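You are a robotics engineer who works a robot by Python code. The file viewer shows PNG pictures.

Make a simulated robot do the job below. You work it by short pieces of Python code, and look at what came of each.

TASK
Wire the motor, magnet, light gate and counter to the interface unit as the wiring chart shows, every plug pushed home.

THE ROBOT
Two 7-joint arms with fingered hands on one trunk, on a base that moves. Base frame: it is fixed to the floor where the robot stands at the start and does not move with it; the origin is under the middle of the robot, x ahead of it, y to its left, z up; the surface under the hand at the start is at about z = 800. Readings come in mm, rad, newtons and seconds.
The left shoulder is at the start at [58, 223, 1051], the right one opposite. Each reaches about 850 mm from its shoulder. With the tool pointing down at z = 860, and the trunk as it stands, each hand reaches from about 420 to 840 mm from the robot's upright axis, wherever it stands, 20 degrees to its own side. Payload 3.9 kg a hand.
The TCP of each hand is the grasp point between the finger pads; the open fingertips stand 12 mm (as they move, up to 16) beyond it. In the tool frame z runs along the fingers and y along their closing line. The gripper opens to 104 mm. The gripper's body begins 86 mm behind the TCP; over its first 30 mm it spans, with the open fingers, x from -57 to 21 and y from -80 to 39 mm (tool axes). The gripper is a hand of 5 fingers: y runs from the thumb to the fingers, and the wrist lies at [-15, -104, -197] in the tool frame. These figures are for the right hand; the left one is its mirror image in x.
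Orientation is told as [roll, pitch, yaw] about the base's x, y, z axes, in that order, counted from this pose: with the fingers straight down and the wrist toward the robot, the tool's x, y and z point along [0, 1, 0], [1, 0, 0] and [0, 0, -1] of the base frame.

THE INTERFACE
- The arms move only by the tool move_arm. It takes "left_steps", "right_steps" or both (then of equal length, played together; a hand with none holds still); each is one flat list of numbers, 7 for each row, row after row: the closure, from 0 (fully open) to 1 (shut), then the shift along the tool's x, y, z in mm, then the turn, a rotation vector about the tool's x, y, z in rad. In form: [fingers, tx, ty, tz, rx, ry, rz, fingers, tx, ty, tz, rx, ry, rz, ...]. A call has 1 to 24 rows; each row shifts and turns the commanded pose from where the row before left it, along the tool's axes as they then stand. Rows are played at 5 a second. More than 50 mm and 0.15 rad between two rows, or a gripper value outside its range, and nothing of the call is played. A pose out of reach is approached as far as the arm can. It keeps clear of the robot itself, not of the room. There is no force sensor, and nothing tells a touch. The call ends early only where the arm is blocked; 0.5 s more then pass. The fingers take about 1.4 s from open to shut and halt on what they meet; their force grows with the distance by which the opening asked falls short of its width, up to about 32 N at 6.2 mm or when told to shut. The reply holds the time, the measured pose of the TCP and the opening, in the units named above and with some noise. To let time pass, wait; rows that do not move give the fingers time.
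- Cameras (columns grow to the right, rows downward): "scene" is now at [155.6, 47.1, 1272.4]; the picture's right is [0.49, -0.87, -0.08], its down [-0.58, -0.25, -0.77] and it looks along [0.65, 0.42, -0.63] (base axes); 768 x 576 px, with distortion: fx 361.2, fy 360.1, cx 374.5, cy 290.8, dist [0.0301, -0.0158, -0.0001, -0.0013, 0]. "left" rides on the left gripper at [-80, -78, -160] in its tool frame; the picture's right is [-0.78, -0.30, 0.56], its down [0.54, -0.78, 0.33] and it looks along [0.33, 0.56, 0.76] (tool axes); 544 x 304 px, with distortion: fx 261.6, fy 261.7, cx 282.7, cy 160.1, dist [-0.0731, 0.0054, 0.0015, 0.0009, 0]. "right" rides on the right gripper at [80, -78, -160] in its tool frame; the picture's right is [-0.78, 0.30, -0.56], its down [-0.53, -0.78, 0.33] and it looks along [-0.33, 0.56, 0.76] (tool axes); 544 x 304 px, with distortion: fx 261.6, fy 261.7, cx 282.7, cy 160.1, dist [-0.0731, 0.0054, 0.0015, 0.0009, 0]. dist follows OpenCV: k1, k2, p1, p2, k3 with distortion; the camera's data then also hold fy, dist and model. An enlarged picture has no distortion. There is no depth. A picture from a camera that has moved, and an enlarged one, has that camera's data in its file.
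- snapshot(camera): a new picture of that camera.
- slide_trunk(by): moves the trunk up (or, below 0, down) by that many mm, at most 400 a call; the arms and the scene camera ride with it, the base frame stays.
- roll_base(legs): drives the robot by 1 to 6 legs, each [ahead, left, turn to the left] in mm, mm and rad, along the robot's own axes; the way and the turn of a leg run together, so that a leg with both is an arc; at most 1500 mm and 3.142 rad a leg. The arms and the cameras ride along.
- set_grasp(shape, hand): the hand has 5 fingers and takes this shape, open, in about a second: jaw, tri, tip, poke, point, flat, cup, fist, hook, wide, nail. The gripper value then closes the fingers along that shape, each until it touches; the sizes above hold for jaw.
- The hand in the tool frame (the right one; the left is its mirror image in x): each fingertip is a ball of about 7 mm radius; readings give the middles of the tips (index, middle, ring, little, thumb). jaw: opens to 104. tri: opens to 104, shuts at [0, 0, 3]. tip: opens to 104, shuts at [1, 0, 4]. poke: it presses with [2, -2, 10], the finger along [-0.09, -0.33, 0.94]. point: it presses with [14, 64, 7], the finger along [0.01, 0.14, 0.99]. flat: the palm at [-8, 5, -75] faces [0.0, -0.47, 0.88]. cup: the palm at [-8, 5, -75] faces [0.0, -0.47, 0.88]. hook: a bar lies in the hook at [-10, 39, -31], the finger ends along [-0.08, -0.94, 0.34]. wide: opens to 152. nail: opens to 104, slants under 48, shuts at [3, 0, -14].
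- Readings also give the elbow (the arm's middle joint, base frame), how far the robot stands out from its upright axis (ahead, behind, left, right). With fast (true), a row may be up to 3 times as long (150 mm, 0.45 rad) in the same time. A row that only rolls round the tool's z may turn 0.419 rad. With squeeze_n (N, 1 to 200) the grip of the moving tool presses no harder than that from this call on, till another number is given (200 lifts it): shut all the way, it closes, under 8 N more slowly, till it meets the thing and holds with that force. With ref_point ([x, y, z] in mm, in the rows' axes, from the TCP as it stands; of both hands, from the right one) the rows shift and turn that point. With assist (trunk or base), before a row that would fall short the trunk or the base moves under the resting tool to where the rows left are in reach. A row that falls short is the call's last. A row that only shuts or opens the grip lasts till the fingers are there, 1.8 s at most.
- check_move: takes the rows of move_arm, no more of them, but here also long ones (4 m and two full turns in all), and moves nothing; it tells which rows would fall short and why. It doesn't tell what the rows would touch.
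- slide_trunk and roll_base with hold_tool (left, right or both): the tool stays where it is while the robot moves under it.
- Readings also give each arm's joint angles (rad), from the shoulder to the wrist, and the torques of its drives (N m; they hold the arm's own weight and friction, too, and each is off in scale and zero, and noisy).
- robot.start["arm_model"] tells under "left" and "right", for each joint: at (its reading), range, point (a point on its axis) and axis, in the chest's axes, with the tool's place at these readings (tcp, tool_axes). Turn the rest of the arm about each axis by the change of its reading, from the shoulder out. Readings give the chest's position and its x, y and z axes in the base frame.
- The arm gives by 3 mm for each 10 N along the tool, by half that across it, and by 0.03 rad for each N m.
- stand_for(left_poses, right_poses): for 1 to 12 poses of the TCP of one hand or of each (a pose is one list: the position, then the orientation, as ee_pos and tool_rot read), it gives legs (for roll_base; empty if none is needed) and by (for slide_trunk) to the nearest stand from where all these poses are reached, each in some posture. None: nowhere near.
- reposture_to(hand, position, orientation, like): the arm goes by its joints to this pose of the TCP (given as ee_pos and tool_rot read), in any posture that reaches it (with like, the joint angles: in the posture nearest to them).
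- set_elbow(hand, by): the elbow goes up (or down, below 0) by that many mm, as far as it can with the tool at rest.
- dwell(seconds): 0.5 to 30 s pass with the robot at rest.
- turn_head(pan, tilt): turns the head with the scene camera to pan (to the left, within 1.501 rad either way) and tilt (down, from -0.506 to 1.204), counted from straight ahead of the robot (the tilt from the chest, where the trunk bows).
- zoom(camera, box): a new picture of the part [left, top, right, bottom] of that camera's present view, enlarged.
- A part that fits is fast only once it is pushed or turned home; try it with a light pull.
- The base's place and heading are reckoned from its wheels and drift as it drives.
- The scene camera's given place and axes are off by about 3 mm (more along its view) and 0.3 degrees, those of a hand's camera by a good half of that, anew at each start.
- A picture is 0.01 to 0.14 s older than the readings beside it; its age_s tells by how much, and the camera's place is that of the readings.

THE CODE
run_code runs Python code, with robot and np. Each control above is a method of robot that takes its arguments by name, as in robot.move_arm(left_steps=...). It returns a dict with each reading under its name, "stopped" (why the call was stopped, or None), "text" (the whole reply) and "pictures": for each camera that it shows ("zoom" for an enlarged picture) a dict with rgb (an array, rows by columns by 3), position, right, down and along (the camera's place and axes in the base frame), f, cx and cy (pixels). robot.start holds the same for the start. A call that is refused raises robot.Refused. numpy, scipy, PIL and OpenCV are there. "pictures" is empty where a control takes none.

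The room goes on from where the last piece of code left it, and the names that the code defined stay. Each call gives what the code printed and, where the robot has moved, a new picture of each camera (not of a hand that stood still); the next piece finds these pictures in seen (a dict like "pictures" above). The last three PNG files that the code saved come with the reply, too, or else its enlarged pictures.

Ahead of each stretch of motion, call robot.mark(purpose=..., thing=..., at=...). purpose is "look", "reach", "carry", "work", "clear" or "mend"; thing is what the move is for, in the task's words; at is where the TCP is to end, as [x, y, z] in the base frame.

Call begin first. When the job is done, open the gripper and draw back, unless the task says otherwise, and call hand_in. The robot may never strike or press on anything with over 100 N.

Request:
begin()

```text
The code runs in /workdir/runs/start0.
time: 0.0
left_ee_pos: [331.3, 369.0, 1104.1]
left_tool_rot: [-0.002, 0.0, -0.001]
left_grip_width: 103.5
left_shape: jaw
left_fingertips: [[-6.6, 58.6, 3.3], [11.0, 59.1, 4.1], [28.1, 60.1, -0.2], [43.1, 56.5, -19.1], [0.4, -58.5, 2.6]]
left_joint angles: [0.445, 1.721, 0.635, 2.126, 1.829, -1.717, 0.646]
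left_joint torques: [4.6, 10.84, 4.8, -3.47, -0.4, 0.7, 0.02]
left_elbow: [56.6, 544.7, 1112.9]
right_ee_pos: [437.2, 34.4, 1052.6]
right_tool_rot: [-0.002, 0.002, 0.0]
right_grip_width: 103.5
right_shape: jaw
right_fingertips: [[5.3, 58.2, 2.3], [-10.9, 59.3, 3.1], [-28.8, 58.9, -0.5], [-43.6, 57.0, -18.5], [0.0, -58.3, 1.6]]
right_joint angles: [2.047, 0.195, -1.222, 1.836, -1.833, 1.915, -1.606]
right_joint torques: [12.64, 0.4, 6.22, -2.41, -0.91, -0.04, -0.07]
right_elbow: [365.5, -268.5, 1154.2]
trunk travel left (down, up): [-175.0, 216.0]
robot x, y, heading: [-2.7, 0.5, 0.002]
stands out: [511.0, 424.0, 619.0, 329.0]
chest position: [18.4, 1.7, 1057.2]
chest axes: [[0.9859, -0.0003, -0.1674], [0.0, 1.0, -0.002], [0.1674, 0.0019, 0.9859]]
head pan, tilt: [0.517, 0.536]
at 0 s; pictures: scene, right, left
```

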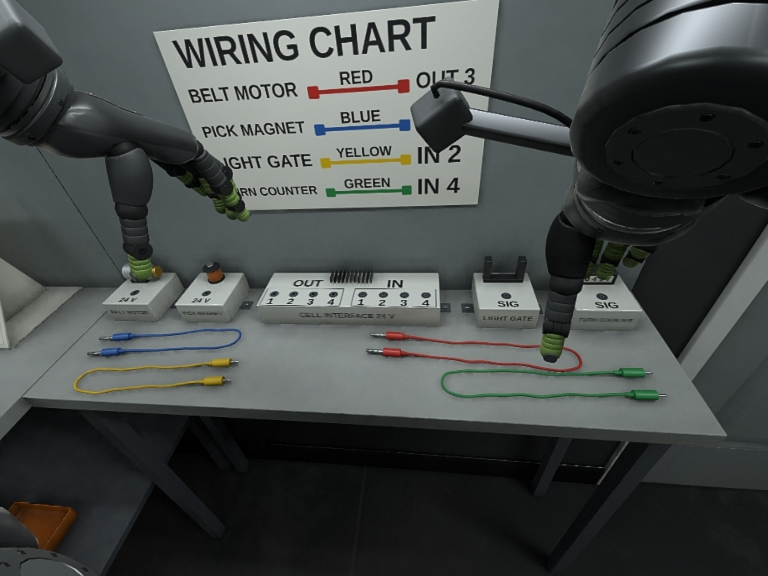

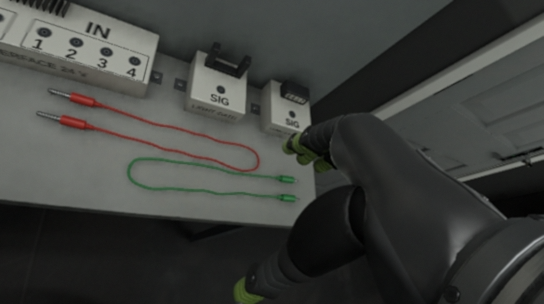

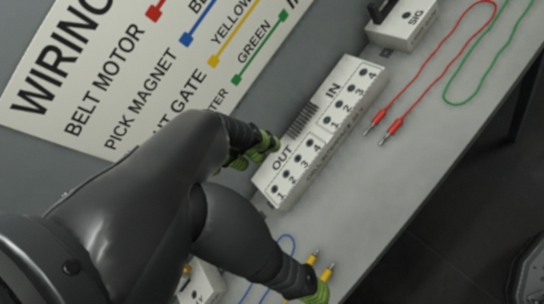

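```python
import json
print(robot.start.keys())
print({k:(v if k!='rgb' else v.shape) for k,v in robot.start['pictures']['scene'].items()})
print({k:(v if k!='rgb' else v.shape) for k,v in robot.start['pictures']['left'].items()})
print(robot.start['arm_model'])
z1=robot.zoom(camera='scene',box=[140,0,520,240])
z2=robot.zoom(camera='scene',box=[60,240,280,420])
z3=robot.zoom(camera='scene',box=[250,250,450,400])
print({k:(v if k!='rgb' else v.shape) for k,v in z1['pictures']['zoom'].items()})
```

```text
dict_keys(['stopped', 'text', 'time', 'left_ee_pos', 'left_tool_rot', 'left_grip_width', 'left_shape', 'left_fingertips', 'left_joint angles', 'left_joint torques', 'left_elbow', 'right_ee_pos', 'right_tool_rot', 'right_grip_width', 'right_shape', 'right_fingertips', 'right_joint angles', 'right_joint torques', 'right_elbow', 'trunk travel left (down, up)', 'robot x, y, heading', 'stands out', 'chest position', 'chest axes', 'head pan, tilt', 'pictures', 'arm_model'])
{'position': array([ 155.6,   47.1, 1272.4]), 'right': array([ 0.4875, -0.8694, -0.0811]), 'down': array([-0.5815, -0.254 , -0.7729]), 'along': array([ 0.6513,  0.4239, -0.6294]), 'f': 361.2, 'cx': 374.5, 'cy': 290.8, 'fy': 360.1, 'dist': array([ 0.0301, -0.0158, -0.0001, -0.0013,  0.    ]), 'model': 'radial', 'age_s': 0.026, 'rgb': (576, 768, 3)}
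{'position': array([ 254.2,  288.2, 1265.2]), 'right': array([-0.2965, -0.7773, -0.5548]), 'down': array([-0.7769,  0.5342, -0.3332]), 'along': array([ 0.5553,  0.3323, -0.7624]), 'f': 261.6, 'cx': 282.7, 'cy': 160.1, 'fy': 261.7, 'dist': array([-0.0731,  0.0054,  0.0015,  0.0009,  0.    ]), 'model': 'radial', 'age_s': 0.039, 'rgb': (304, 544, 3)}
{'left': {'at': [0.44541, 1.72002, 0.63513, 2.12529, 1.82963, -1.7181, 0.64542], 'range': [[-1.15192, 2.96706], [-0.40143, 2.56563], [-2.56563, 2.56563], [0.03491, 2.51327], [-2.86234, 2.86234], [-2.00713, 2.00713], [-3.00197, 3.00197]], 'point': [[38.9, 151.5, 0.8], [38.9, 221.0, 0.9], [32.5, 318.2, 14.3], [27.2, 543.1, 63.0], [73.3, 501.2, 139.7], [163.0, 378.5, 278.3], [203.0, 378.6, 240.5]], 'axis': [[0.0003, -1.0, -0.0019], [0.902, -0.0005, 0.4316], [0.0645, -0.9886, -0.1361], [0.8787, 0.1209, -0.4618], [-0.4361, 0.5968, -0.6736], [-0.4126, -0.7978, -0.4397], [-0.7271, -0.0024, 0.6866]], 'slides': [False, False, False, False, False, False, False], 'tcp': [299.0, 364.1, 101.2], 'tool_axes': [[-0.0005, 1.0, 0.0029], [0.9859, 0.0, 0.1675], [0.1675, 0.003, -0.9859]]}, 'right': {'at': [2.04745, 0.19618, -1.22121, 1.83591, -1.83207, 1.91532, -1.60588], 'range': [[-1.15192, 2.96706], [-0.40143, 2.56563], [-2.56563, 2.56563], [0.03491, 2.51327], [-2.86234, 2.86234], [-2.00713, 2.00713], [-3.00197, 3.00197]], 'point': [[39.0, -155.6, 0.2], [39.0, -225.1, 0.1], [124.7, -244.3, 44.3], [324.5, -270.7, 155.4], [319.7, -178.8, 191.2], [273.8, 14.5, 244.3], [313.8, 14.6, 206.6]], 'axis': [[0.0003, -1.0, -0.0019], [0.4595, 0.0019, -0.8882], [0.8712, -0.1956, 0.4503], [-0.4909, -0.3377, 0.8031], [-0.2234, 0.9398, 0.2586], [-0.6866, 0.0366, -0.7261], [0.7266, 0.0024, -0.687]], 'slides': [False, False, False, False, False, False, False], 'tcp':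 [409.7, 30.1, 67.3], 'tool_axes': [[-0.0008, 1.0, 0.0027], [0.986, 0.0003, 0.1669], [0.1669, 0.0028, -0.986]]}}
{'position': array([ 155.6,   47.1, 1272.4]), 'right': array([ 0.4875, -0.8694, -0.0811]), 'down': array([-0.5815, -0.254 , -0.7729]), 'along': array([ 0.6513,  0.4239, -0.6294]), 'f': 736.6, 'cx': 472.1, 'cy': 606.0, 'age_s': 0.026, 'rgb': (576, 768, 3)}
at 0 s; pictures: 002_zoom.png, 003_zoom.png, 004_zoom.png
```

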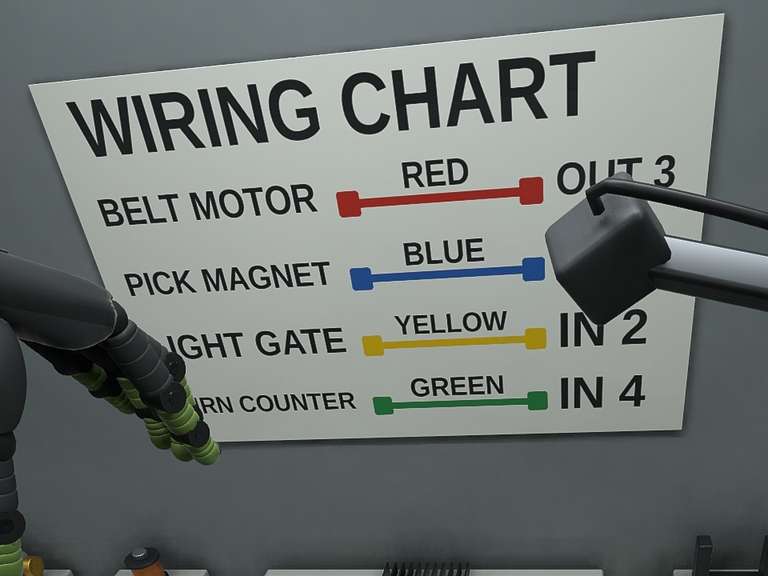

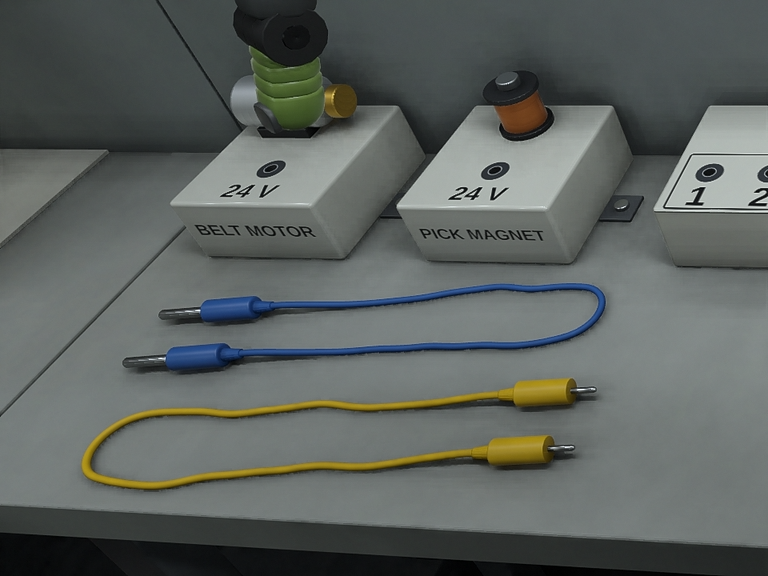

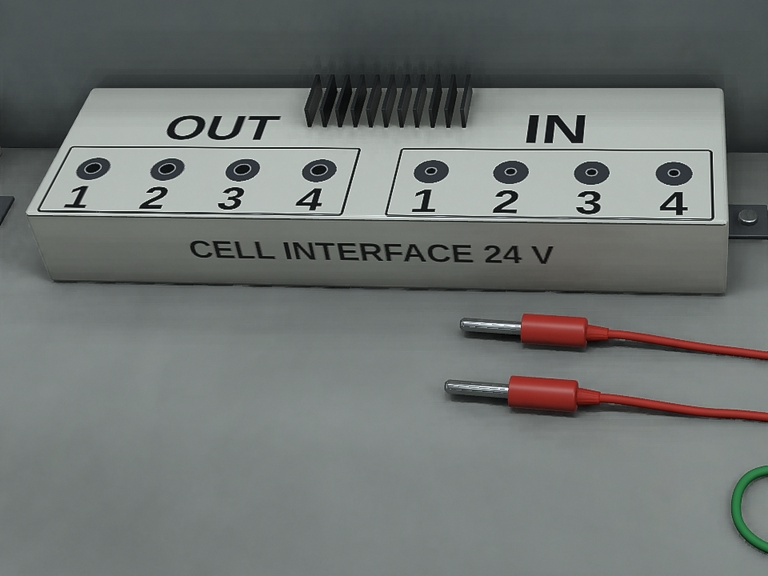

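```python
import cv2, numpy as np
from PIL import Image
from scipy.spatial.transform import Rotation as Rot
np.set_printoptions(precision=2,suppress=True,linewidth=160)
def ray(p,u,v):
    fx=p['f']; fy=p.get('fy',fx)
    if 'dist' in p and p['dist'] is not None:
        K=np.array([[fx,0,p['cx']],[0,fy,p['cy']],[0,0,1.]])
        x,y=cv2.undistortPoints(np.array([[[u,v]]],float),K,np.array(p['dist'],float))[0,0]
    else:
        x=(u-p['cx'])/fx; y=(v-p['cy'])/fy
    d=np.array(p['right'])*x+np.array(p['down'])*y+np.array(p['along'])
    return np.array(p['position'],float),d/np.linalg.norm(d)
def onz(p,u,v,z):
    o,d=ray(p,u,v); return o+d*(z-o[2])/d[2]
def proj(p,P):
    P=np.array(P,float)-p['position']
    x=P@p['right']/(P@p['along']); y=P@p['down']/(P@p['along'])
    if 'dist' in p:
        k1,k2,p1,p2,k3=p['dist']; r2=x*x+y*y; k=1+k1*r2+k2*r2*r2+k3*r2**3
        x,y=x*k+2*p1*x*y+p2*(r2+2*x*x), y*k+p1*(r2+2*y*y)+2*p2*x*y
    return np.array([p['f']*x+p['cx'],p.get('fy',p['f'])*y+p['cy']])
def tri(obs):
    A=np.zeros((3,3));b=np.zeros(3)
    rs=[ray(p,u,v) for p,u,v in obs]
    for o,d in rs:
        M=np.eye(3)-np.outer(d,d);A+=M;b+=M@o
    P=np.linalg.solve(A,b)
    return P,[float(np.linalg.norm(np.cross(P-o,d))) for o,d in rs]
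def Z(cam,box,name=None):
    p=robot.zoom(camera=cam,box=[float(b) for b in box])['pictures']['zoom']
    return p
S0=robot.start['pictures']
z1=z1['pictures']['zoom'];z2=z2['pictures']['zoom'];z3=z3['pictures']['zoom']
z4=Z('scene',[460,240,700,420])
z5=Z('right',[0,0,330,220])
z6=Z('left',[230,0,544,304])
for uv in [(25,397),(727,434),(400,414)]:
    print(uv,onz(S0['scene'],*uv,800))
```

```text
(25, 397) [167.3  762.77 800.  ]
(727, 434) [ 572.88 -193.86  800.  ]
(400, 414) [411.77 192.15 800.  ]
at 0 s; pictures: 005_zoom.png, 006_zoom.png, 007_zoom.png
```

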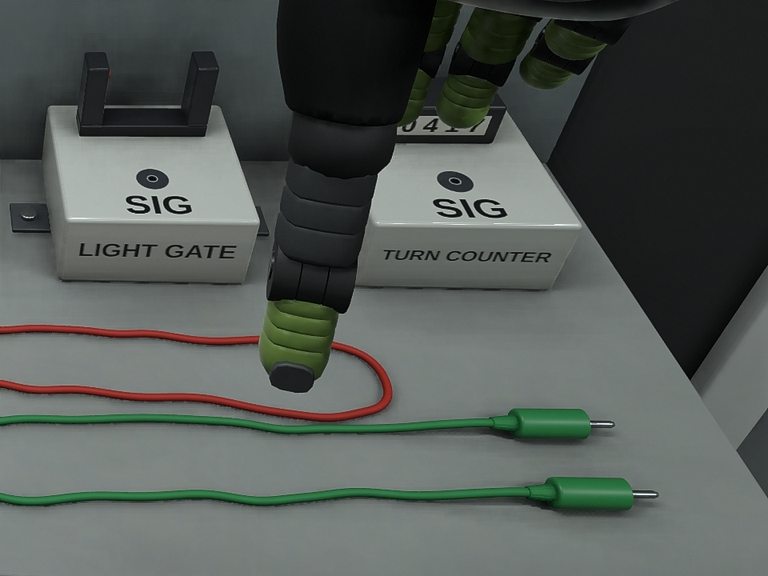

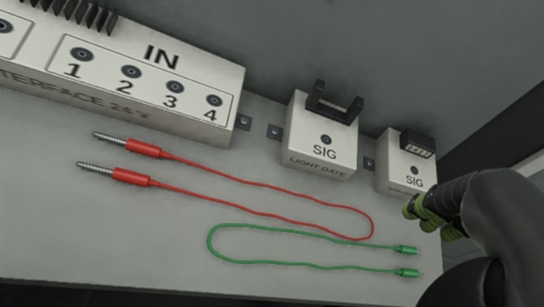

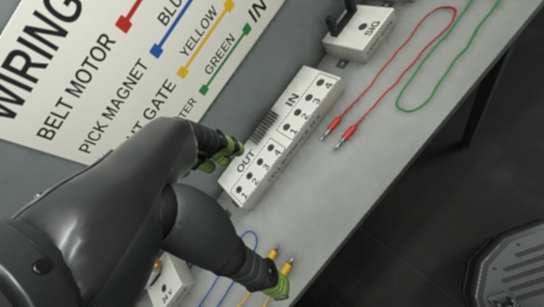

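```python
za=Z('scene',[340,270,468,366])
zb=Z('right',[20,10,156,130])
zc=Z('left',[300,50,410,160])
for p in (za,zb,zc): print(p['rgb'].shape,p['f'],p['cx'],p['cy'])
```

```text
(576, 768, 3) 2161.4 207.8 124.9
(307, 544, 3) 577.5 726.2 375.0
(307, 544, 3) 706.8 71.1 307.3
at 0 s; pictures: 008_zoom.png, 009_zoom.png, 010_zoom.png
```

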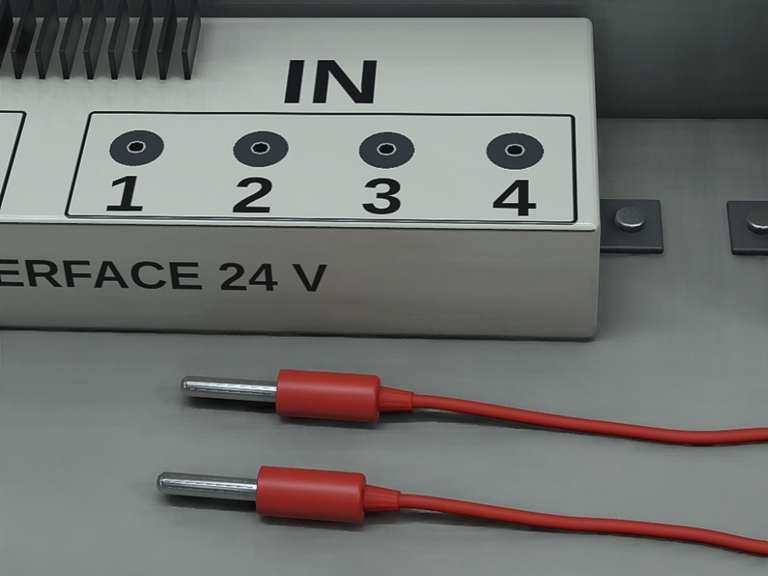

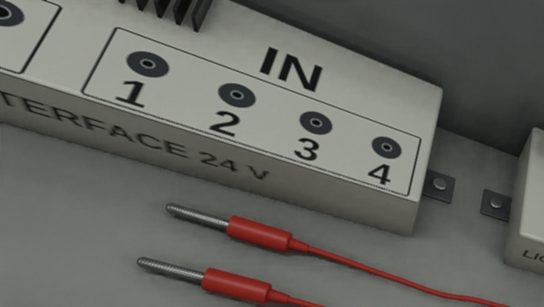

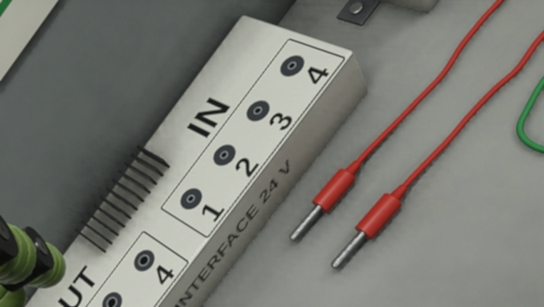

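```python
pts={'IN1':[(136,147),(147.5,63.5),(191,199)],'IN2':[(260.5,148),(236.5,94.5),(224.5,155)],'IN3':[(386.5,149),(315.5,122.5),(257.5,111)],'IN4':[(514.5,150),(386,147),(291.5,66)],
'r1tip':[(181,386),(166,208),(292,239)],'r2tip':[(157,482),(137,261),(334,267)],
'r1end':[(413,402),(307,249),(360,163)],'r2end':[(399,500),(286,299),(407,186)],
'corner_top':[(599,228),(419,203),(353,53)],'corner_bot':[(595,338),(411,234),(367,89)],'screw':[(629,217),(440,183),(356,7)]}
for k,v in pts.items():
    P,e=tri([(p,*uv) for p,uv in zip((za,zb,zc),v)])
    print(k,P,np.array(e))
```

```text
IN1 [575.66 348.74 848.06] [0.88 1.86 1.55]
IN2 [590.   312.41 849.15] [0.71 1.78 1.63]
IN3 [605.06 276.86 849.16] [0.61 2.02 1.89]
IN4 [619.58 241.07 849.91] [0.49 1.99 2.03]
r1tip [523.46 306.35 809.97] [0.66 1.89 1.63]
r2tip [487.57 293.62 810.58] [0.72 1.26 1.01]
r1end [545.48 241.16 811.14] [0.75 1.17 0.9 ]
r2end [508.47 228.04 814.1 ] [0.79 0.93 0.69]
corner_top [598.4  205.57 848.12] [0.49 1.98 1.57]
corner_bot [601.26 206.07 801.96] [0.43 0.84 1.26]
screw [601.59 195.22 868.77] [11.33  3.95  9.52]
at 0 s; pictures: none, as the robot has not moved
```

```python
zd=Z('scene',[70,270,198,366])
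ze=Z('scene',[170,260,298,356])
zf=Z('scene',[160,320,288,416])
```

```text
at 0 s; pictures: 011_zoom.png, 012_zoom.png, 013_zoom.png
```

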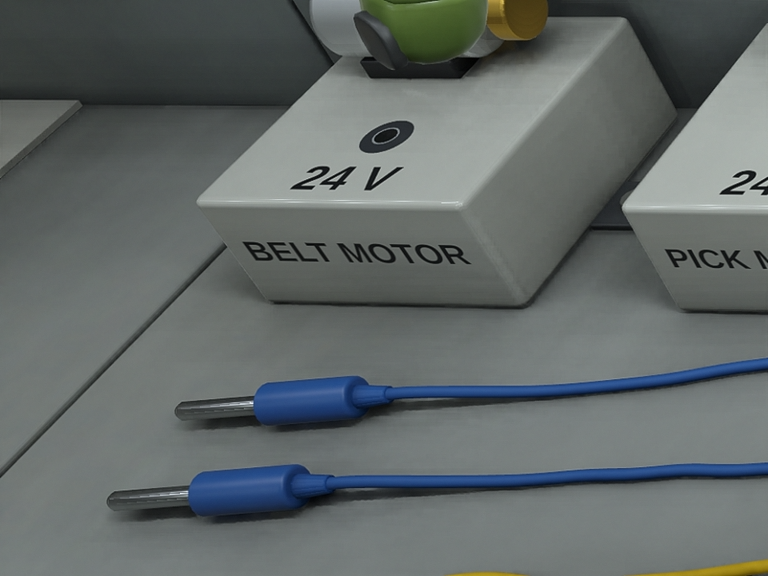

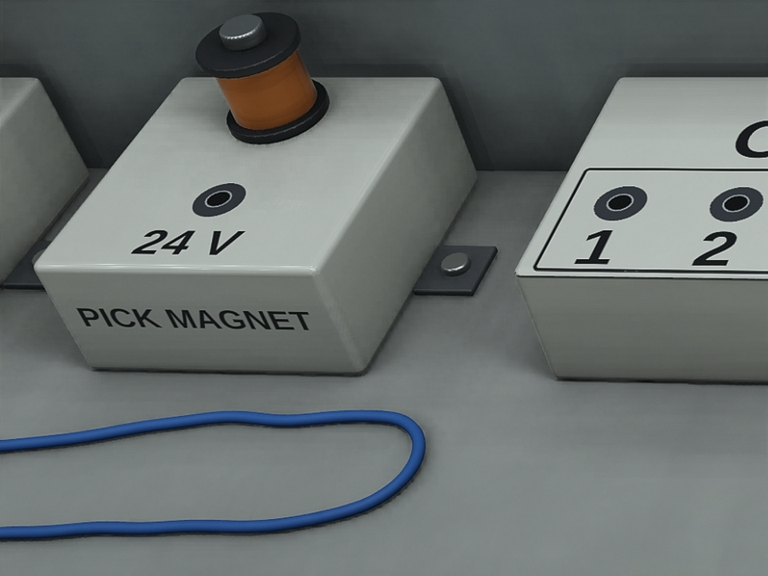

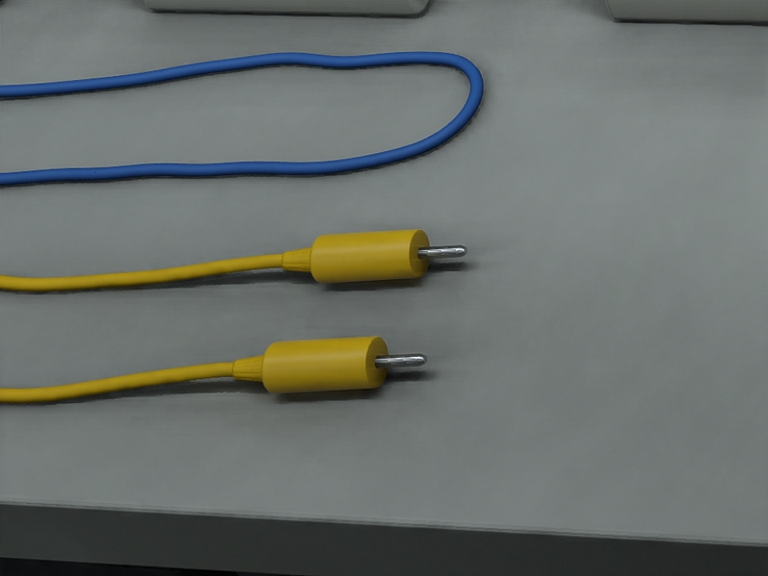

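```python
zg=Z('scene',[250,260,378,356])
zh=Z('scene',[460,250,588,346])
zi=Z('scene',[555,285,705,410])
```

```text
at 0 s; pictures: 014_zoom.png, 015_zoom.png, 016_zoom.png
```

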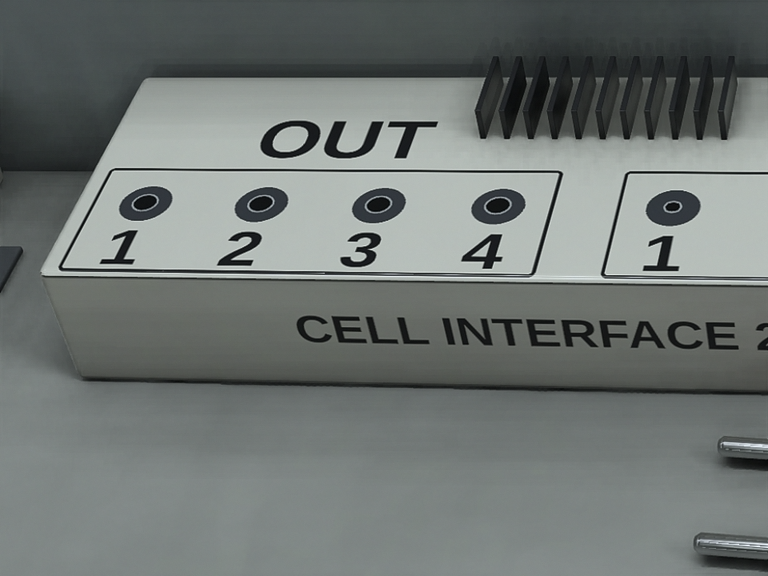

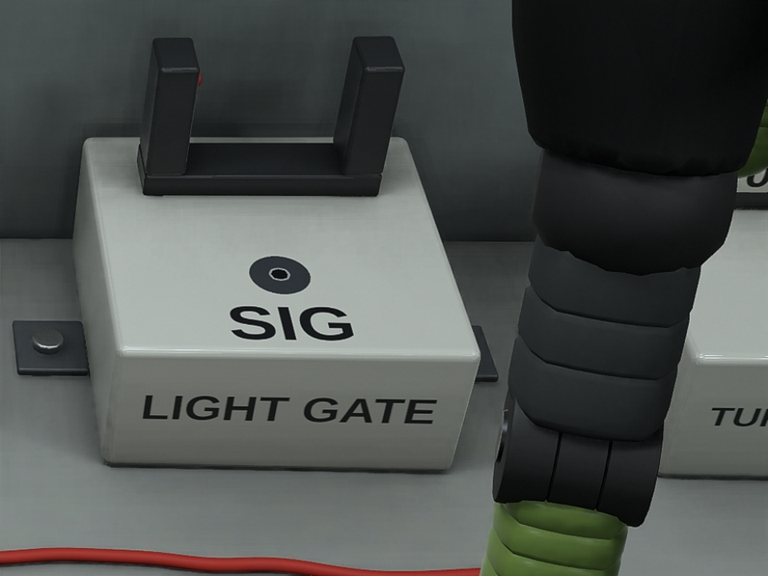

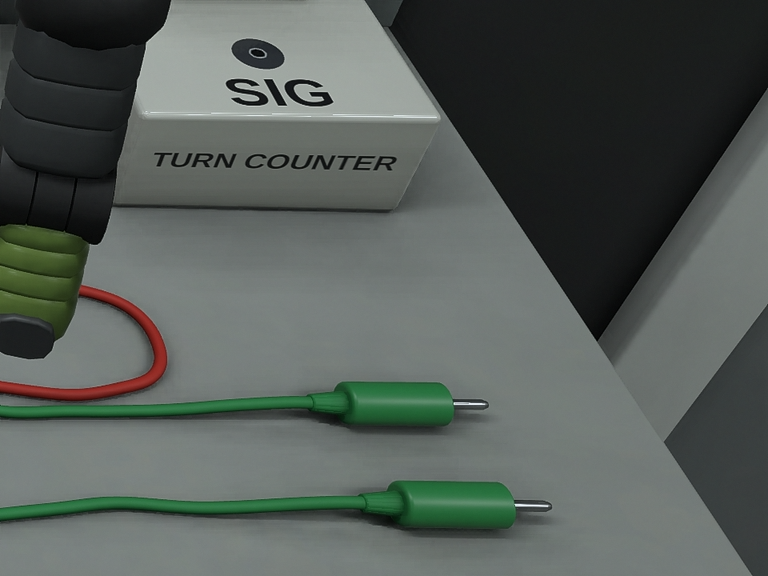

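```python
ZT=801.; ZB=848.5
sock={'MOT':onz(zd,386,136,ZB),'MAG':onz(ze,218,200,ZB),'OUT1':onz(zg,145,203,ZB),'OUT2':onz(zg,261,204,ZB),'OUT3':onz(zg,378,205,ZB),'OUT4':onz(zg,498,206,ZB),
'IN1':onz(zg,673,207,ZB),'IN2':onz(za,260.5,148,ZB),'IN3':onz(za,386.5,149,ZB),'IN4':onz(za,514.5,150,ZB),'GATE':onz(zh,280,274,ZB),'CNT':onz(zi,258,53,ZB)}
d=sock['OUT1']-sock['IN4']; TH=np.arctan2(-d[0],d[1]); print('theta',TH,np.degrees(TH))
Nn=np.array([np.cos(TH),np.sin(TH),0]); U=np.array([-np.sin(TH),np.cos(TH),0]); UP=np.array([0,0,1.])
def T(P): P=np.array(P,float); return np.array([P@Nn,P@U,P[2]])
def B(t): return t[0]*Nn+t[1]*U+t[2]*UP
for k,v in sock.items(): print(k,v,T(v))
zp=808.5
pl={'r1':(za,(181,386),(277,392),(380,399),(413,402)),'r2':(za,(157,482),(257,490),(365,497),(399,500)),
'b1':(zd,(175,410),(256,405),(362,397),(391,394)),'b2':(zd,(107,501),(190,494),(300,486),(332,483)),
'y1':(zf,(467,250),(419,253),(314,259),(283,261)),'y2':(zf,(427,359),(377,362),(266,368),(234,370)),
'g1':(zi,(489,404),(447,404),(338,403),(310,402)),'g2':(zi,(552,506),(508,506),(392,503),(362,502))}
for k,v in pl.items():
    q=[T(onz(v[0],*uv,zp)) for uv in v[1:]]
    print(k,*[x[:2] for x in q],[round(float(np.linalg.norm(q[i+1]-q[i])),1) for i in range(3)])
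s=S0['scene']
for nm,uv,z in [('frontL',(25,397),ZT),('frontR',(727,434),ZT),('redloop',(582,360),803),('greenloop',(442,383),803),('blueloop',(241,338),803),('yloop',(75,385),803)]:
    print(nm,T(onz(s,*uv,z)))
print('box front',T(onz(zg,400,279,ZB)),'back',T(onz(zg,300,79,ZB)),'wall',T(onz(zg,40,172,ZT)))
print('gate front',T(onz(zh,120,354,ZB)),T(onz(zh,478,356,ZB)),'fork',T(onz(zh,145,194,ZB)),T(onz(zh,379,195,ZB)))
print('mot',T(onz(zd,199,203,ZB)),T(onz(zd,462,207,ZB)),T(onz(zd,370,78,ZB)))
print('mag',T(onz(ze,35,266,ZB)),T(onz(ze,316,271,ZB)),T(onz(ze,270,143,ZB)))
print('cam',T(s['position']), 'hands',T(robot.start['left_ee_pos']),T(robot.start['right_ee_pos']))
```

```text
theta 0.4021118030938861 23.039309209675274
MOT [395.72 772.49 848.5 ] [666.48 556.   848.5 ]
MAG [454.88 631.83 848.5 ] [665.88 403.41 848.5 ]
OUT1 [508.96 504.99 848.5 ] [665.99 265.53 848.5 ]
OUT2 [524.01 469.45 848.5 ] [665.94 226.93 848.5 ]
OUT3 [538.96 434.16 848.5 ] [665.89 188.6  848.5 ]
OUT4 [554.08 398.51 848.5 ] [665.85 149.88 848.5 ]
IN1 [575.9  347.63 848.5 ] [666.01  94.52 848.5 ]
IN2 [590.99 312.18 848.5 ] [666.02  55.99 848.5 ]
IN3 [606.06 276.69 848.5 ] [666.01  17.43 848.5 ]
IN4 [621.14 241.21 848.5 ] [665.99 -21.13 848.5 ]
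GATE [675.35 113.03 848.5 ] [ 665.72 -160.3   848.5 ]
CNT [735.46 -28.79 848.5 ] [ 665.53 -314.33  848.5 ]
r1 [603.34  76.76] [601.8   47.94] [599.94  17.51] [599.06   7.86] [28.9, 30.5, 9.7]
r2 [565.74  79.17] [563.85  50.4 ] [562.45  19.92] [561.72  10.42] [28.8, 30.5, 9.5]
b1 [577.79 592.31] [580.81 565.71] [585.37 531.47] [586.96 522.35] [26.8, 34.5, 9.3]
b2 [540.25 586.71] [544.01 561.17] [548.49 527.04] [550.05 517.32] [25.8, 34.4, 9.8]
y1 [533.03 294.68] [531.36 308.55] [527.9  339.08] [526.79 348.09] [14.0, 30.7, 9.1]
y2 [495.45 290.45] [493.8  304.23] [490.34 335.03] [489.25 343.89] [13.9, 31.0, 8.9]
g1 [ 539.18 -351.31] [ 538.61 -338.72] [ 537.52 -305.94] [ 537.54 -297.56] [12.6, 32.8, 8.4]
g2 [ 500.94 -352.11] [ 500.28 -339.66] [ 499.64 -306.96] [ 499.55 -298.46] [12.5, 32.7, 8.5]
frontL [451.86 635.07 801.  ]
frontR [ 450.7  -401.79  801.  ]
redloop [ 564.22 -263.63  803.  ]
greenloop [509.15 -46.12 803.  ]
blueloop [592.33 316.56 803.  ]
yloop [477.72 562.2  803.  ]
box front [631.31 173.24 848.5 ] back [732.31 232.39 848.5 ] wall [739.6 343.1 801. ]
gate front [ 629.98 -110.88  848.5 ] [ 631.02 -207.46  848.5 ] fork [ 703.53 -126.47  848.5 ] [ 703.37 -195.38  848.5 ]
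mot [631.79 600.12 848.5 ] [631.43 505.34 848.5 ] [697.81 583.38 848.5 ]
mag [632.51 449.6  848.5 ] [631.78 353.47 848.5 ] [696.01 399.49 848.5 ]
cam [ 161.62  -17.55 1272.4 ] hands [ 449.29  209.91 1104.1 ] [ 415.79 -139.45 1052.6 ]
at 0 s; pictures: none, as the robot has not moved
```

```python
AM=robot.start['arm_model']
R0=np.array([[0,1,0],[1,0,0],[0,0,-1.]]).T
def rpy2R(r): return Rot.from_euler('xyz',r).as_matrix()@R0
def R2rpy(R): return Rot.from_matrix(R@R0.T).as_euler('xyz')
def fk_chest(h,q,full=False):
    m=AM[h]; R=np.eye(3); t=np.zeros(3); pts=[];axs=[]
    for i in range(7):
        a=np.array(m['axis'][i]);a/=np.linalg.norm(a); p=np.array(m['point'][i])
        pts.append(R@p+t); axs.append(R@a)
        Ri=Rot.from_rotvec(a*(q[i]-m['at'][i])).as_matrix()
        t=t+R@(p-Ri@p); R=R@Ri
    P=R@np.array(m['tcp'])+t; RT=R@np.array(m['tool_axes']).T
    return (P,RT,np.array(pts),np.array(axs)) if full else (P,RT)
st=robot.start
C0=np.array(st['chest position']); CA0=np.array(st['chest axes']).T
for h in ('left','right'):
    P,R=fk_chest(h,st[h+'_joint angles']); print(C0+CA0@P,R2rpy(CA0@R)); 
    P,R,pts,axs=fk_chest(h,st[h+'_joint angles'],True); print((C0+pts@CA0.T))
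print(st['text'])
# floor features
l=S0['left']
for uv in [(508,262),(520,235),(544,222),(510,290)]:
    print([onz(l,*uv,z) for z in (200,300)])
for uv in [(25,397),(0,428),(60,352),(105,283)]: print(T(onz(s,*uv,801)))
```

```text
[ 330.29  365.76 1106.19] [ 0. -0.  0.]
[[  56.89  153.19 1051.17]
 [  56.9   222.69 1051.13]
 [  52.82  319.9  1065.31]
 [  55.7   544.85 1113.97]
 [ 114.03  502.97 1181.86]
 [ 225.73  380.31 1303.48]
 [ 258.86  380.38 1259.54]]
[ 433.52   32.22 1054.49] [0. 0. 0.]
[[  56.88 -153.91 1051.18]
 [  56.87 -223.41 1051.22]
 [ 148.79 -242.44 1080.45]
 [ 364.44 -268.41 1156.49]
 [ 365.63 -176.4  1192.3 ]
 [ 329.12   17.04 1251.75]
 [ 362.26   17.06 1207.9 ]]
time: 0.0
left_ee_pos: [331.3, 369.0, 1104.1]
left_tool_rot: [-0.002, 0.0, -0.001]
left_grip_width: 103.5
left_shape: jaw
left_fingertips: [[-6.6, 58.6, 3.3], [11.0, 59.1, 4.1], [28.1, 60.1, -0.2], [43.1, 56.5, -19.1], [0.4, -58.5, 2.6]]
left_joint angles: [0.445, 1.721, 0.635, 2.126, 1.829, -1.717, 0.646]
left_joint torques: [4.6, 10.84, 4.8, -3.47, -0.4, 0.7, 0.02]
left_elbow: [56.6, 544.7, 1112.9]
right_ee_pos: [437.2, 34.4, 1052.6]
right_tool_rot: [-0.002, 0.002, 0.0]
right_grip_width: 103.5
right_shape: jaw
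right_fingertips: [[5.3, 58.2, 2.3], [-10.9, 59.3, 3.1], [-28.8, 58.9, -0.5], [-43.6, 57.0, -18.5], [0.0, -58.3, 1.6]]
right_joint angles: [2.047, 0.195, -1.222, 1.836, -1.833, 1.915, -1.606]
right_joint torques: [12.64, 0.4, 6.22, -2.41, -0.91, -0.04, -0.07]
right_elbow: [365.5, -268.5, 1154.2]
trunk travel left (down, up): [-175.0, 216.0]
robot x, y, heading: [-2.7, 0.5, 0.002]
stands out: [511.0, 424.0, 619.0, 329.0]
chest position: [18.4, 1.7, 1057.2]
chest axes: [[0.9859, -0.0003, -0.1674], [0.0, 1.0, -0.002], [0.1674, 0.0019, 0.9859]]
head pan, tilt: [0.517, 0.536]
[array([223.65, 166.05, 200.  ]), array([226.52, 177.51, 300.  ])]
[array([277.06,  90.9 , 200.  ]), array([274.91, 109.43, 300.  ])]
[array([280.51,  13.12, 200.  ]), array([278.04,  38.95, 300.  ])]
[array([153.6 , 207.19, 200.  ]), array([163.04, 214.8 , 300.  ])]
[451.86 635.07 801.  ]
[396.48 626.12 801.  ]
[548.88 654.26 801.  ]
[757.24 718.6  801.  ]
at 0 s; pictures: none, as the robot has not moved
```

```python
from scipy.optimize import least_squares
def rotv(a,ang):
    return Rot.from_rotvec(np.array(a,float)/np.linalg.norm(a)*ang).as_matrix()
def ik(h,Pc,Rc,q0,w=0.0,qref=None):
    rg=np.array(AM[h]['range']); q=np.array(q0,float).clip(rg[:,0]+.01,rg[:,1]-.01)
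    mid=rg.mean(1); half=(rg[:,1]-rg[:,0])/2
    for it in range(60):
        P,R,pts,axs=fk_chest(h,q,True)
        e=np.r_[(Pc-P)/300,Rot.from_matrix(Rc@R.T).as_rotvec()]
        J=np.vstack([np.cross(axs,P-pts).T/300,axs.T])
        Ji=J.T@np.linalg.inv(J@J.T+1e-3*np.eye(6))
        g=-w*((q-mid)/half)**5/half if it<50 else np.zeros(7)
        dq=Ji@e+(np.eye(7)-np.linalg.pinv(J)@J)@g
        dq*=min(1,0.3/(np.abs(dq).max()+1e-9))
        q=(q+dq).clip(rg[:,0],rg[:,1])
        if w==0 and np.linalg.norm(e)<1e-4: break
    P,R=fk_chest(h,q)
    err=np.linalg.norm(Pc-P)+300*np.linalg.norm(Rot.from_matrix(Rc@R.T).as_rotvec())
    return q,err,float(np.min(np.minimum(q-rg[:,0],rg[:,1]-q)))
def pickR(h,pin,al):
    # pin: horizontal unit vector of the plug; the index side of the hand faces the pin
    sg=1 if h=='right' else -1
    z=np.sin(al)*pin-np.cos(al)*UP; x=sg*(np.cos(al)*pin+np.sin(al)*UP)
    return np.column_stack([x,np.cross(z,x),z])
def insR(h,az,al):
    # az: heading (bench frame) in which the fingers point
    sg=1 if h=='right' else -1
    f=np.cos(az)*Nn+np.sin(az)*U
    z=np.cos(al)*f-np.sin(al)*UP; x=sg*(-np.sin(al)*f-np.cos(al)*UP)
    return np.column_stack([x,np.cross(z,x),z])
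def chest_at(n,u,hd,dz=0):
    Rb=rotv(UP,TH+hd); return B([n,u,dz])+Rb@(C0-np.array([-2.7,.5,0])),Rb@CA0
def test(h,stand,poses,q0=None):
    C,CA=chest_at(*stand); q=np.array(st[h+'_joint angles']) if q0 is None else q0
    for nm,P,R in poses:
        q,e,m=ik(h,CA.T@(P-C),CA.T@R,q,w=0.3)
        pts=fk_chest(h,q,True)[2]
        print(f'{nm:6s} err {e:5.1f} marg {m:.2f}',q,'elbow',T(C+CA@pts[3]).round())
al=np.radians(45)
for az in (0,-.5):
  for stand in [(100,250,0),(100,200,.3),(50,200,.3)]:
    print('stand',stand,'az',az)
    test('right',stand,[('b1',B([583,548,808]),pickR('right',U,al)),('MAG',B([666,403,866]),insR('right',az,al)),('b2',B([546,544,808]),pickR('right',U,al)),('OUT2',B([666,227,866]),insR('right',az,al)),('r1',B([601,33,808]),pickR('right',U,al)),('MOT',B([666,556,866]),insR('right',az,al))])
```

```text
stand (100, 250, 0) az 0
b1     err   0.0 marg 0.19 [ 1.54 -0.16 -1.72  1.43 -2.67  0.91 -0.85] elbow [473.  99. 984.]
MAG    err   0.0 marg 0.34 [ 2.08  0.02 -2.09  1.61 -2.4   0.5  -2.66] elbow [ 472.   36. 1152.]
b2     err   0.0 marg 0.14 [ 1.54 -0.15 -1.74  1.56 -2.72  1.01 -0.77] elbow [473.  96. 983.]
OUT2   err   0.0 marg 0.22 [ 2.14  0.53 -2.19  1.93 -2.53  0.38 -2.78] elbow [ 432. -126. 1154.]
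r1     err   0.0 marg 0.55 [ 1.43  1.31 -1.59  1.96 -1.6   0.34 -2.32] elbow [ 258. -285. 1019.]
MOT    err  25.2 marg 0.00 [ 1.96 -0.4  -2.03  1.02 -2.01  0.51 -3.  ] elbow [ 449.  171. 1108.]
stand (100, 200, 0.3) az 0
b1     err   0.0 marg 0.18 [ 1.63  0.03 -1.8   1.53 -2.68  1.02 -0.62] elbow [ 531.  109. 1010.]
MAG    err   0.0 marg 0.39 [ 2.05  0.28 -2.07  1.76 -2.48  0.73 -2.59] elbow [ 538.   23. 1141.]
b2     err   0.0 marg 0.16 [ 1.64  0.01 -1.83  1.63 -2.71  1.12 -0.54] elbow [ 530.  114. 1014.]
OUT2   err   0.0 marg 0.16 [ 2.06  0.88 -2.08  2.14 -2.54  0.67 -2.84] elbow [ 500. -162. 1112.]
r1     err   0.0 marg 0.31 [ 1.37  1.69 -1.66  2.21 -2.22  0.23 -1.66] elbow [ 301. -315. 1057.]
MOT    err   0.0 marg 0.19 [ 1.95 -0.17 -2.02  1.17 -2.19  0.66 -2.81] elbow [ 502.  166. 1111.]
stand (50, 200, 0.3) az 0
b1     err   0.0 marg 0.22 [ 1.6   0.05 -1.75  1.38 -2.64  0.9  -0.77] elbow [ 482.  102. 1001.]
MAG    err   0.0 marg 0.33 [ 2.07  0.26 -2.14  1.59 -2.39  0.56 -2.67] elbow [ 487.   29. 1145.]
b2     err   0.0 marg 0.18 [ 1.61  0.05 -1.77  1.51 -2.68  1.   -0.67] elbow [ 483.  101. 1004.]
OUT2   err   0.0 marg 0.14 [ 2.13  0.81 -2.2   1.96 -2.48  0.5  -2.87] elbow [ 454. -145. 1132.]
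r1     err   0.0 marg 0.47 [ 1.34  1.58 -1.57  2.04 -1.89  0.25 -1.96] elbow [ 285. -305. 1045.]
MOT    err   3.4 marg 0.00 [ 1.95 -0.21 -2.13  0.95 -1.96  0.51 -3.  ] elbow [ 446.  177. 1107.]
stand (100, 250, 0) az -0.5
b1     err   0.0 marg 0.19 [ 1.54 -0.16 -1.72  1.43 -2.67  0.91 -0.85] elbow [473.  99. 984.]
MAG    err   0.0 marg 0.26 [ 1.99 -0.14 -1.95  1.5  -2.35  1.08 -2.46] elbow [ 473.   91. 1123.]
b2     err   0.0 marg 0.15 [ 1.54 -0.16 -1.75  1.56 -2.72  1.01 -0.76] elbow [473.  97. 986.]
OUT2   err   0.0 marg 0.34 [ 2.04  0.38 -2.03  1.96 -2.52  1.02 -2.45] elbow [ 459.  -78. 1135.]
r1     err   0.0 marg 0.55 [ 1.4   1.31 -1.56  1.96 -1.6   0.35 -2.32] elbow [ 258. -285. 1017.]
MOT    err 194.7 marg 0.00 [ 1.74 -0.4  -1.74  0.81 -2.4   1.1  -2.79] elbow [ 453.  172. 1050.]
stand (100, 200, 0.3) az -0.5
b1     err   0.0 marg 0.18 [ 1.63  0.03 -1.8   1.53 -2.68  1.02 -0.62] elbow [ 531.  109. 1010.]
MAG    err   0.0 marg 0.46 [ 2.02  0.06 -2.02  1.62 -2.33  1.21 -2.32] elbow [ 527.   96. 1136.]
b2     err   0.0 marg 0.16 [ 1.66  0.01 -1.84  1.63 -2.7   1.11 -0.52] elbow [ 530.  116. 1019.]
OUT2   err   0.0 marg 0.32 [ 2.03  0.62 -2.03  2.13 -2.55  1.25 -2.37] elbow [ 531.  -85. 1124.]
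r1     err   0.0 marg 0.31 [ 1.38  1.69 -1.67  2.21 -2.22  0.23 -1.66] elbow [ 301. -315. 1057.]
MOT    err   6.2 marg 0.00 [ 1.82 -0.4  -1.88  0.82 -2.28  1.13 -2.66] elbow [ 461.  230. 1069.]
stand (50, 200, 0.3) az -0.5
b1     err   0.0 marg 0.22 [ 1.6   0.05 -1.75  1.38 -2.64  0.9  -0.77] elbow [ 482.  102. 1001.]
MAG    err   0.0 marg 0.48 [ 1.99  0.08 -2.03  1.46 -2.32  1.09 -2.44] elbow [ 481.   91. 1125.]
b2     err   0.0 marg 0.18 [ 1.62  0.05 -1.79  1.51 -2.68  0.99 -0.66] elbow [ 483.  102. 1008.]
OUT2   err   0.0 marg 0.34 [ 2.02  0.63 -2.03  1.96 -2.53  1.11 -2.47] elbow [ 481.  -87. 1118.]
r1     err   0.0 marg 0.47 [ 1.31  1.58 -1.54  2.04 -1.89  0.25 -1.96] elbow [ 285. -305. 1045.]
MOT    err  58.9 marg 0.00 [ 1.76 -0.4  -1.85  0.54 -2.25  1.   -2.85] elbow [ 411.  230. 1051.]
at 0 s; pictures: none, as the robot has not moved
```

```python
robot.mark(purpose='look',thing='floor and side table left of the bench',at=[float(x) for x in st['right_ee_pos']])
r=robot.turn_head(pan=1.15,tilt=0.85)
print(r['text'])
```

```text
time: 1.4
left_ee_pos: [331.1, 368.9, 1104.5]
left_tool_rot: [-0.002, 0.002, -0.001]
left_grip_width: 103.5
left_shape: jaw
left_fingertips: [[-6.6, 58.6, 3.3], [11.0, 59.1, 4.1], [28.1, 60.1, -0.2], [43.1, 56.5, -19.1], [0.4, -58.5, 2.6]]
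left_joint angles: [0.445, 1.721, 0.635, 2.124, 1.831, -1.717, 0.646]
left_joint torques: [4.54, 11.23, 4.5, -3.05, -0.41, 0.67, 0.04]
left_elbow: [54.4, 544.7, 1113.1]
right_ee_pos: [437.0, 34.2, 1052.7]
right_tool_rot: [-0.002, 0.002, 0.0]
right_grip_width: 103.5
right_shape: jaw
right_fingertips: [[5.3, 58.2, 2.3], [-10.9, 59.3, 3.1], [-28.8, 58.9, -0.5], [-43.6, 57.0, -18.5], [0.0, -58.3, 1.6]]
right_joint angles: [2.047, 0.195, -1.222, 1.836, -1.831, 1.916, -1.606]
right_joint torques: [12.13, 0.31, 6.04, -2.33, -0.91, 0.05, -0.11]
right_elbow: [365.9, -268.6, 1155.6]
trunk travel left (down, up): [-175.0, 216.0]
robot x, y, heading: [-2.7, 0.5, 0.002]
stands out: [511.0, 424.0, 619.0, 329.0]
chest position: [18.4, 1.7, 1057.2]
chest axes: [[0.9859, -0.0003, -0.1674], [0.0, 1.0, -0.002], [0.1674, 0.0019, 0.9859]]
head pan, tilt: [1.148, 0.852]
at 1 s; pictures: scene
```

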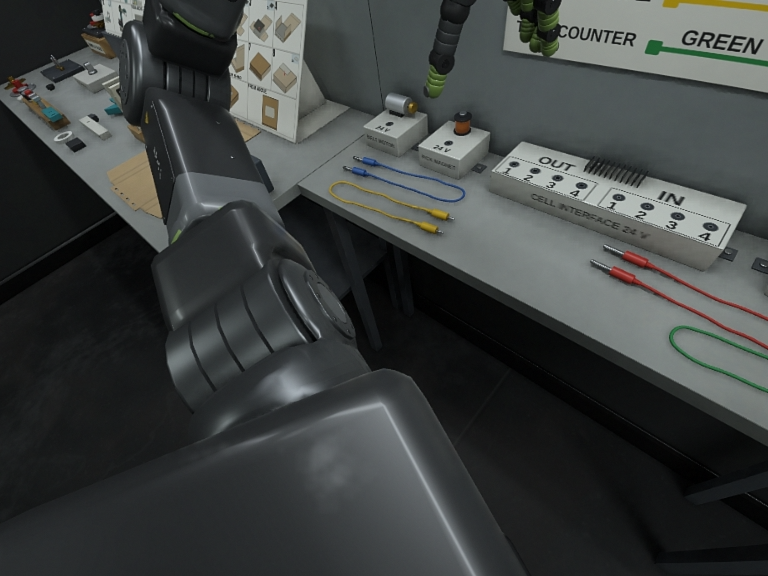

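```python
s1=seen['scene']
print(s1['position'])
for nm,uv in [('corner',(298,186)),('edge',(275,210)),('front',(160,252)),('front2',(0,98)),('boardfoot',(297,143)),('boardfoot2',(235,116)),('boardback',(348,108))]:
    print(nm,T(onz(s1,*uv,801)))
print(T(onz(s1,390,124,ZB)),T(onz(s1,709,226,ZB)))
zz=Z('scene',[200,0,520,240])
```

```text
[ 105.4   73.8 1253.7]
corner [445.69 637.97 801.  ]
edge [366.92 619.14 801.  ]
front [155.4  722.17 801.  ]
front2 [ 163.43 2145.67  801.  ]
boardfoot [556.48 773.04 801.  ]
boardfoot2 [ 556.68 1050.12  801.  ]
boardback [737.77 775.29 801.  ]
[665.71 558.95 848.5 ] [664.3  -16.59 848.5 ]
at 1 s; pictures: 019_zoom.png
```

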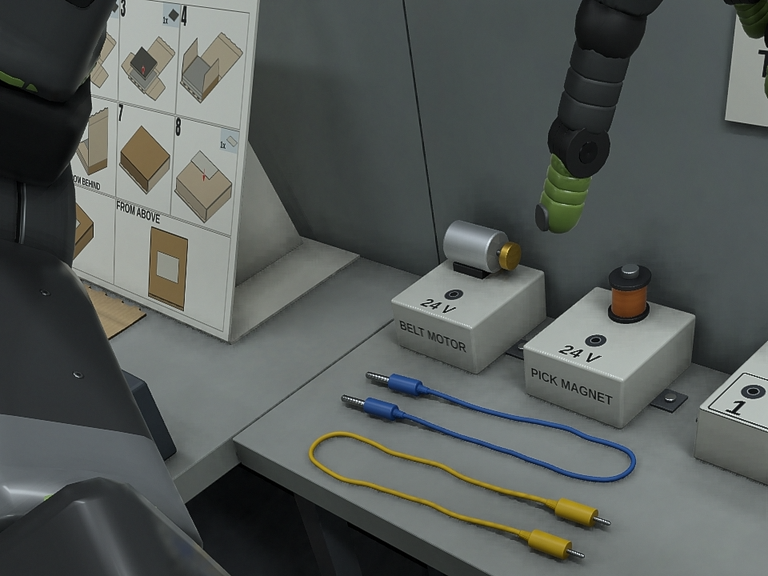

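```python
LAST={}
def upd(r):
    for k,v in r.items():
        if k not in('pictures','text'): LAST[k]=v
    if r.get('stopped'): print('STOPPED:',r['stopped'])
    return r
upd(r)
def drive(n,u,hd):
    x,y,h=LAST['robot x, y, heading']; D=(B([n,u,0])-[x,y,0]); D=(rotv(UP,-h)@D)[:2]; th=TH+hd-h
    V=np.eye(2) if abs(th)<1e-4 else np.array([[np.sin(th),-(1-np.cos(th))],[1-np.cos(th),np.sin(th)]])/th
    w=np.linalg.solve(V,D); return [float(w[0]),float(w[1]),float(th)]
leg=drive(100,220,0.3); print(leg)
robot.mark(purpose='reach',thing='blue lead',at=[float(x) for x in B([507,381,1052])])
r=upd(robot.roll_base(legs=[leg]))
print(r['robot x, y, heading'],T([*r['robot x, y, heading'][:2],0]))
r=upd(robot.turn_head(pan=0.05,tilt=0.6))
r=upd(robot.set_grasp(shape='tip',hand='right'))
print(r['text'])
```

```text
[93.11920251504496, 227.95469342339362, 0.7001118030938861]
[8.2, 233.3, 0.711] [ 98.85 211.48   0.  ]
time: 6.5
left_ee_pos: [18.6, 729.3, 1105.1]
left_tool_rot: [-0.003, 0.003, 0.715]
left_grip_width: 103.5
left_shape: jaw
left_fingertips: [[-6.6, 58.6, 3.3], [11.0, 59.1, 4.1], [28.1, 60.1, -0.2], [43.1, 56.5, -19.1], [0.4, -58.5, 2.6]]
left_joint angles: [0.445, 1.723, 0.635, 2.124, 1.833, -1.717, 0.646]
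left_joint torques: [4.47, 10.95, 4.55, -3.23, -0.41, 0.67, 0.03]
left_elbow: [-306.1, 685.4, 1113.8]
right_ee_pos: [315.7, 541.9, 1053.2]
right_tool_rot: [-0.001, 0.001, 0.715]
right_grip_width: 97.4
right_shape: tip
right_fingertips: [[-0.4, 57.9, 1.8], [-8.8, -2.9, -42.2], [-24.9, -7.3, -52.0], [-35.3, -9.2, -54.7], [0.0, -58.3, 1.6]]
right_joint angles: [2.047, 0.197, -1.222, 1.836, -1.831, 1.916, -1.606]
right_joint torques: [12.53, 0.5, 6.1, -2.37, -0.88, 0.0, -0.13]
right_elbow: [461.1, 270.4, 1154.3]
trunk travel left (down, up): [-175.0, 216.0]
robot x, y, heading: [8.1, 233.4, 0.711]
stands out: [502.0, 424.0, 619.0, 329.0]
chest position: [21.7, 248.3, 1057.2]
chest axes: [[0.7459, 0.6446, -0.1674], [-0.6541, 0.7564, -0.0019], [0.1254, 0.1109, 0.9859]]
head pan, tilt: [0.049, 0.599]
at 7 s; pictures: scene, right, left
```

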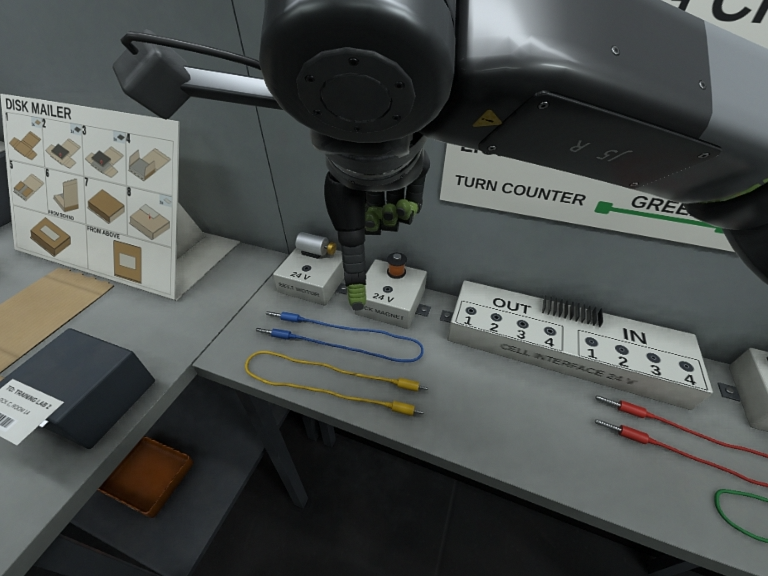

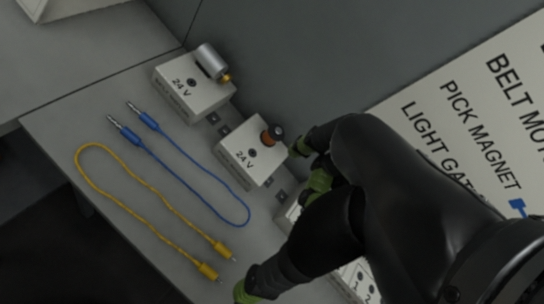

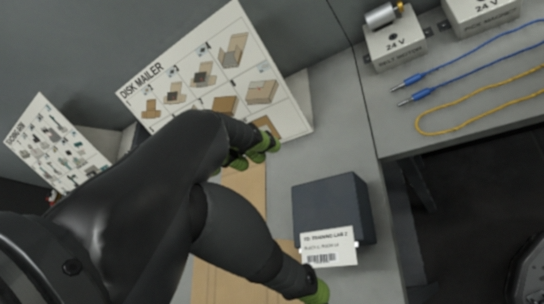

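```python
S2=dict(seen)
h1=Z('scene',[300,150,460,320])
h2=Z('right',[210,100,400,304])
h3=Z('scene',[240,245,368,341])
```

```text
at 9 s; pictures: 024_zoom.png, 025_zoom.png, 026_zoom.png
```

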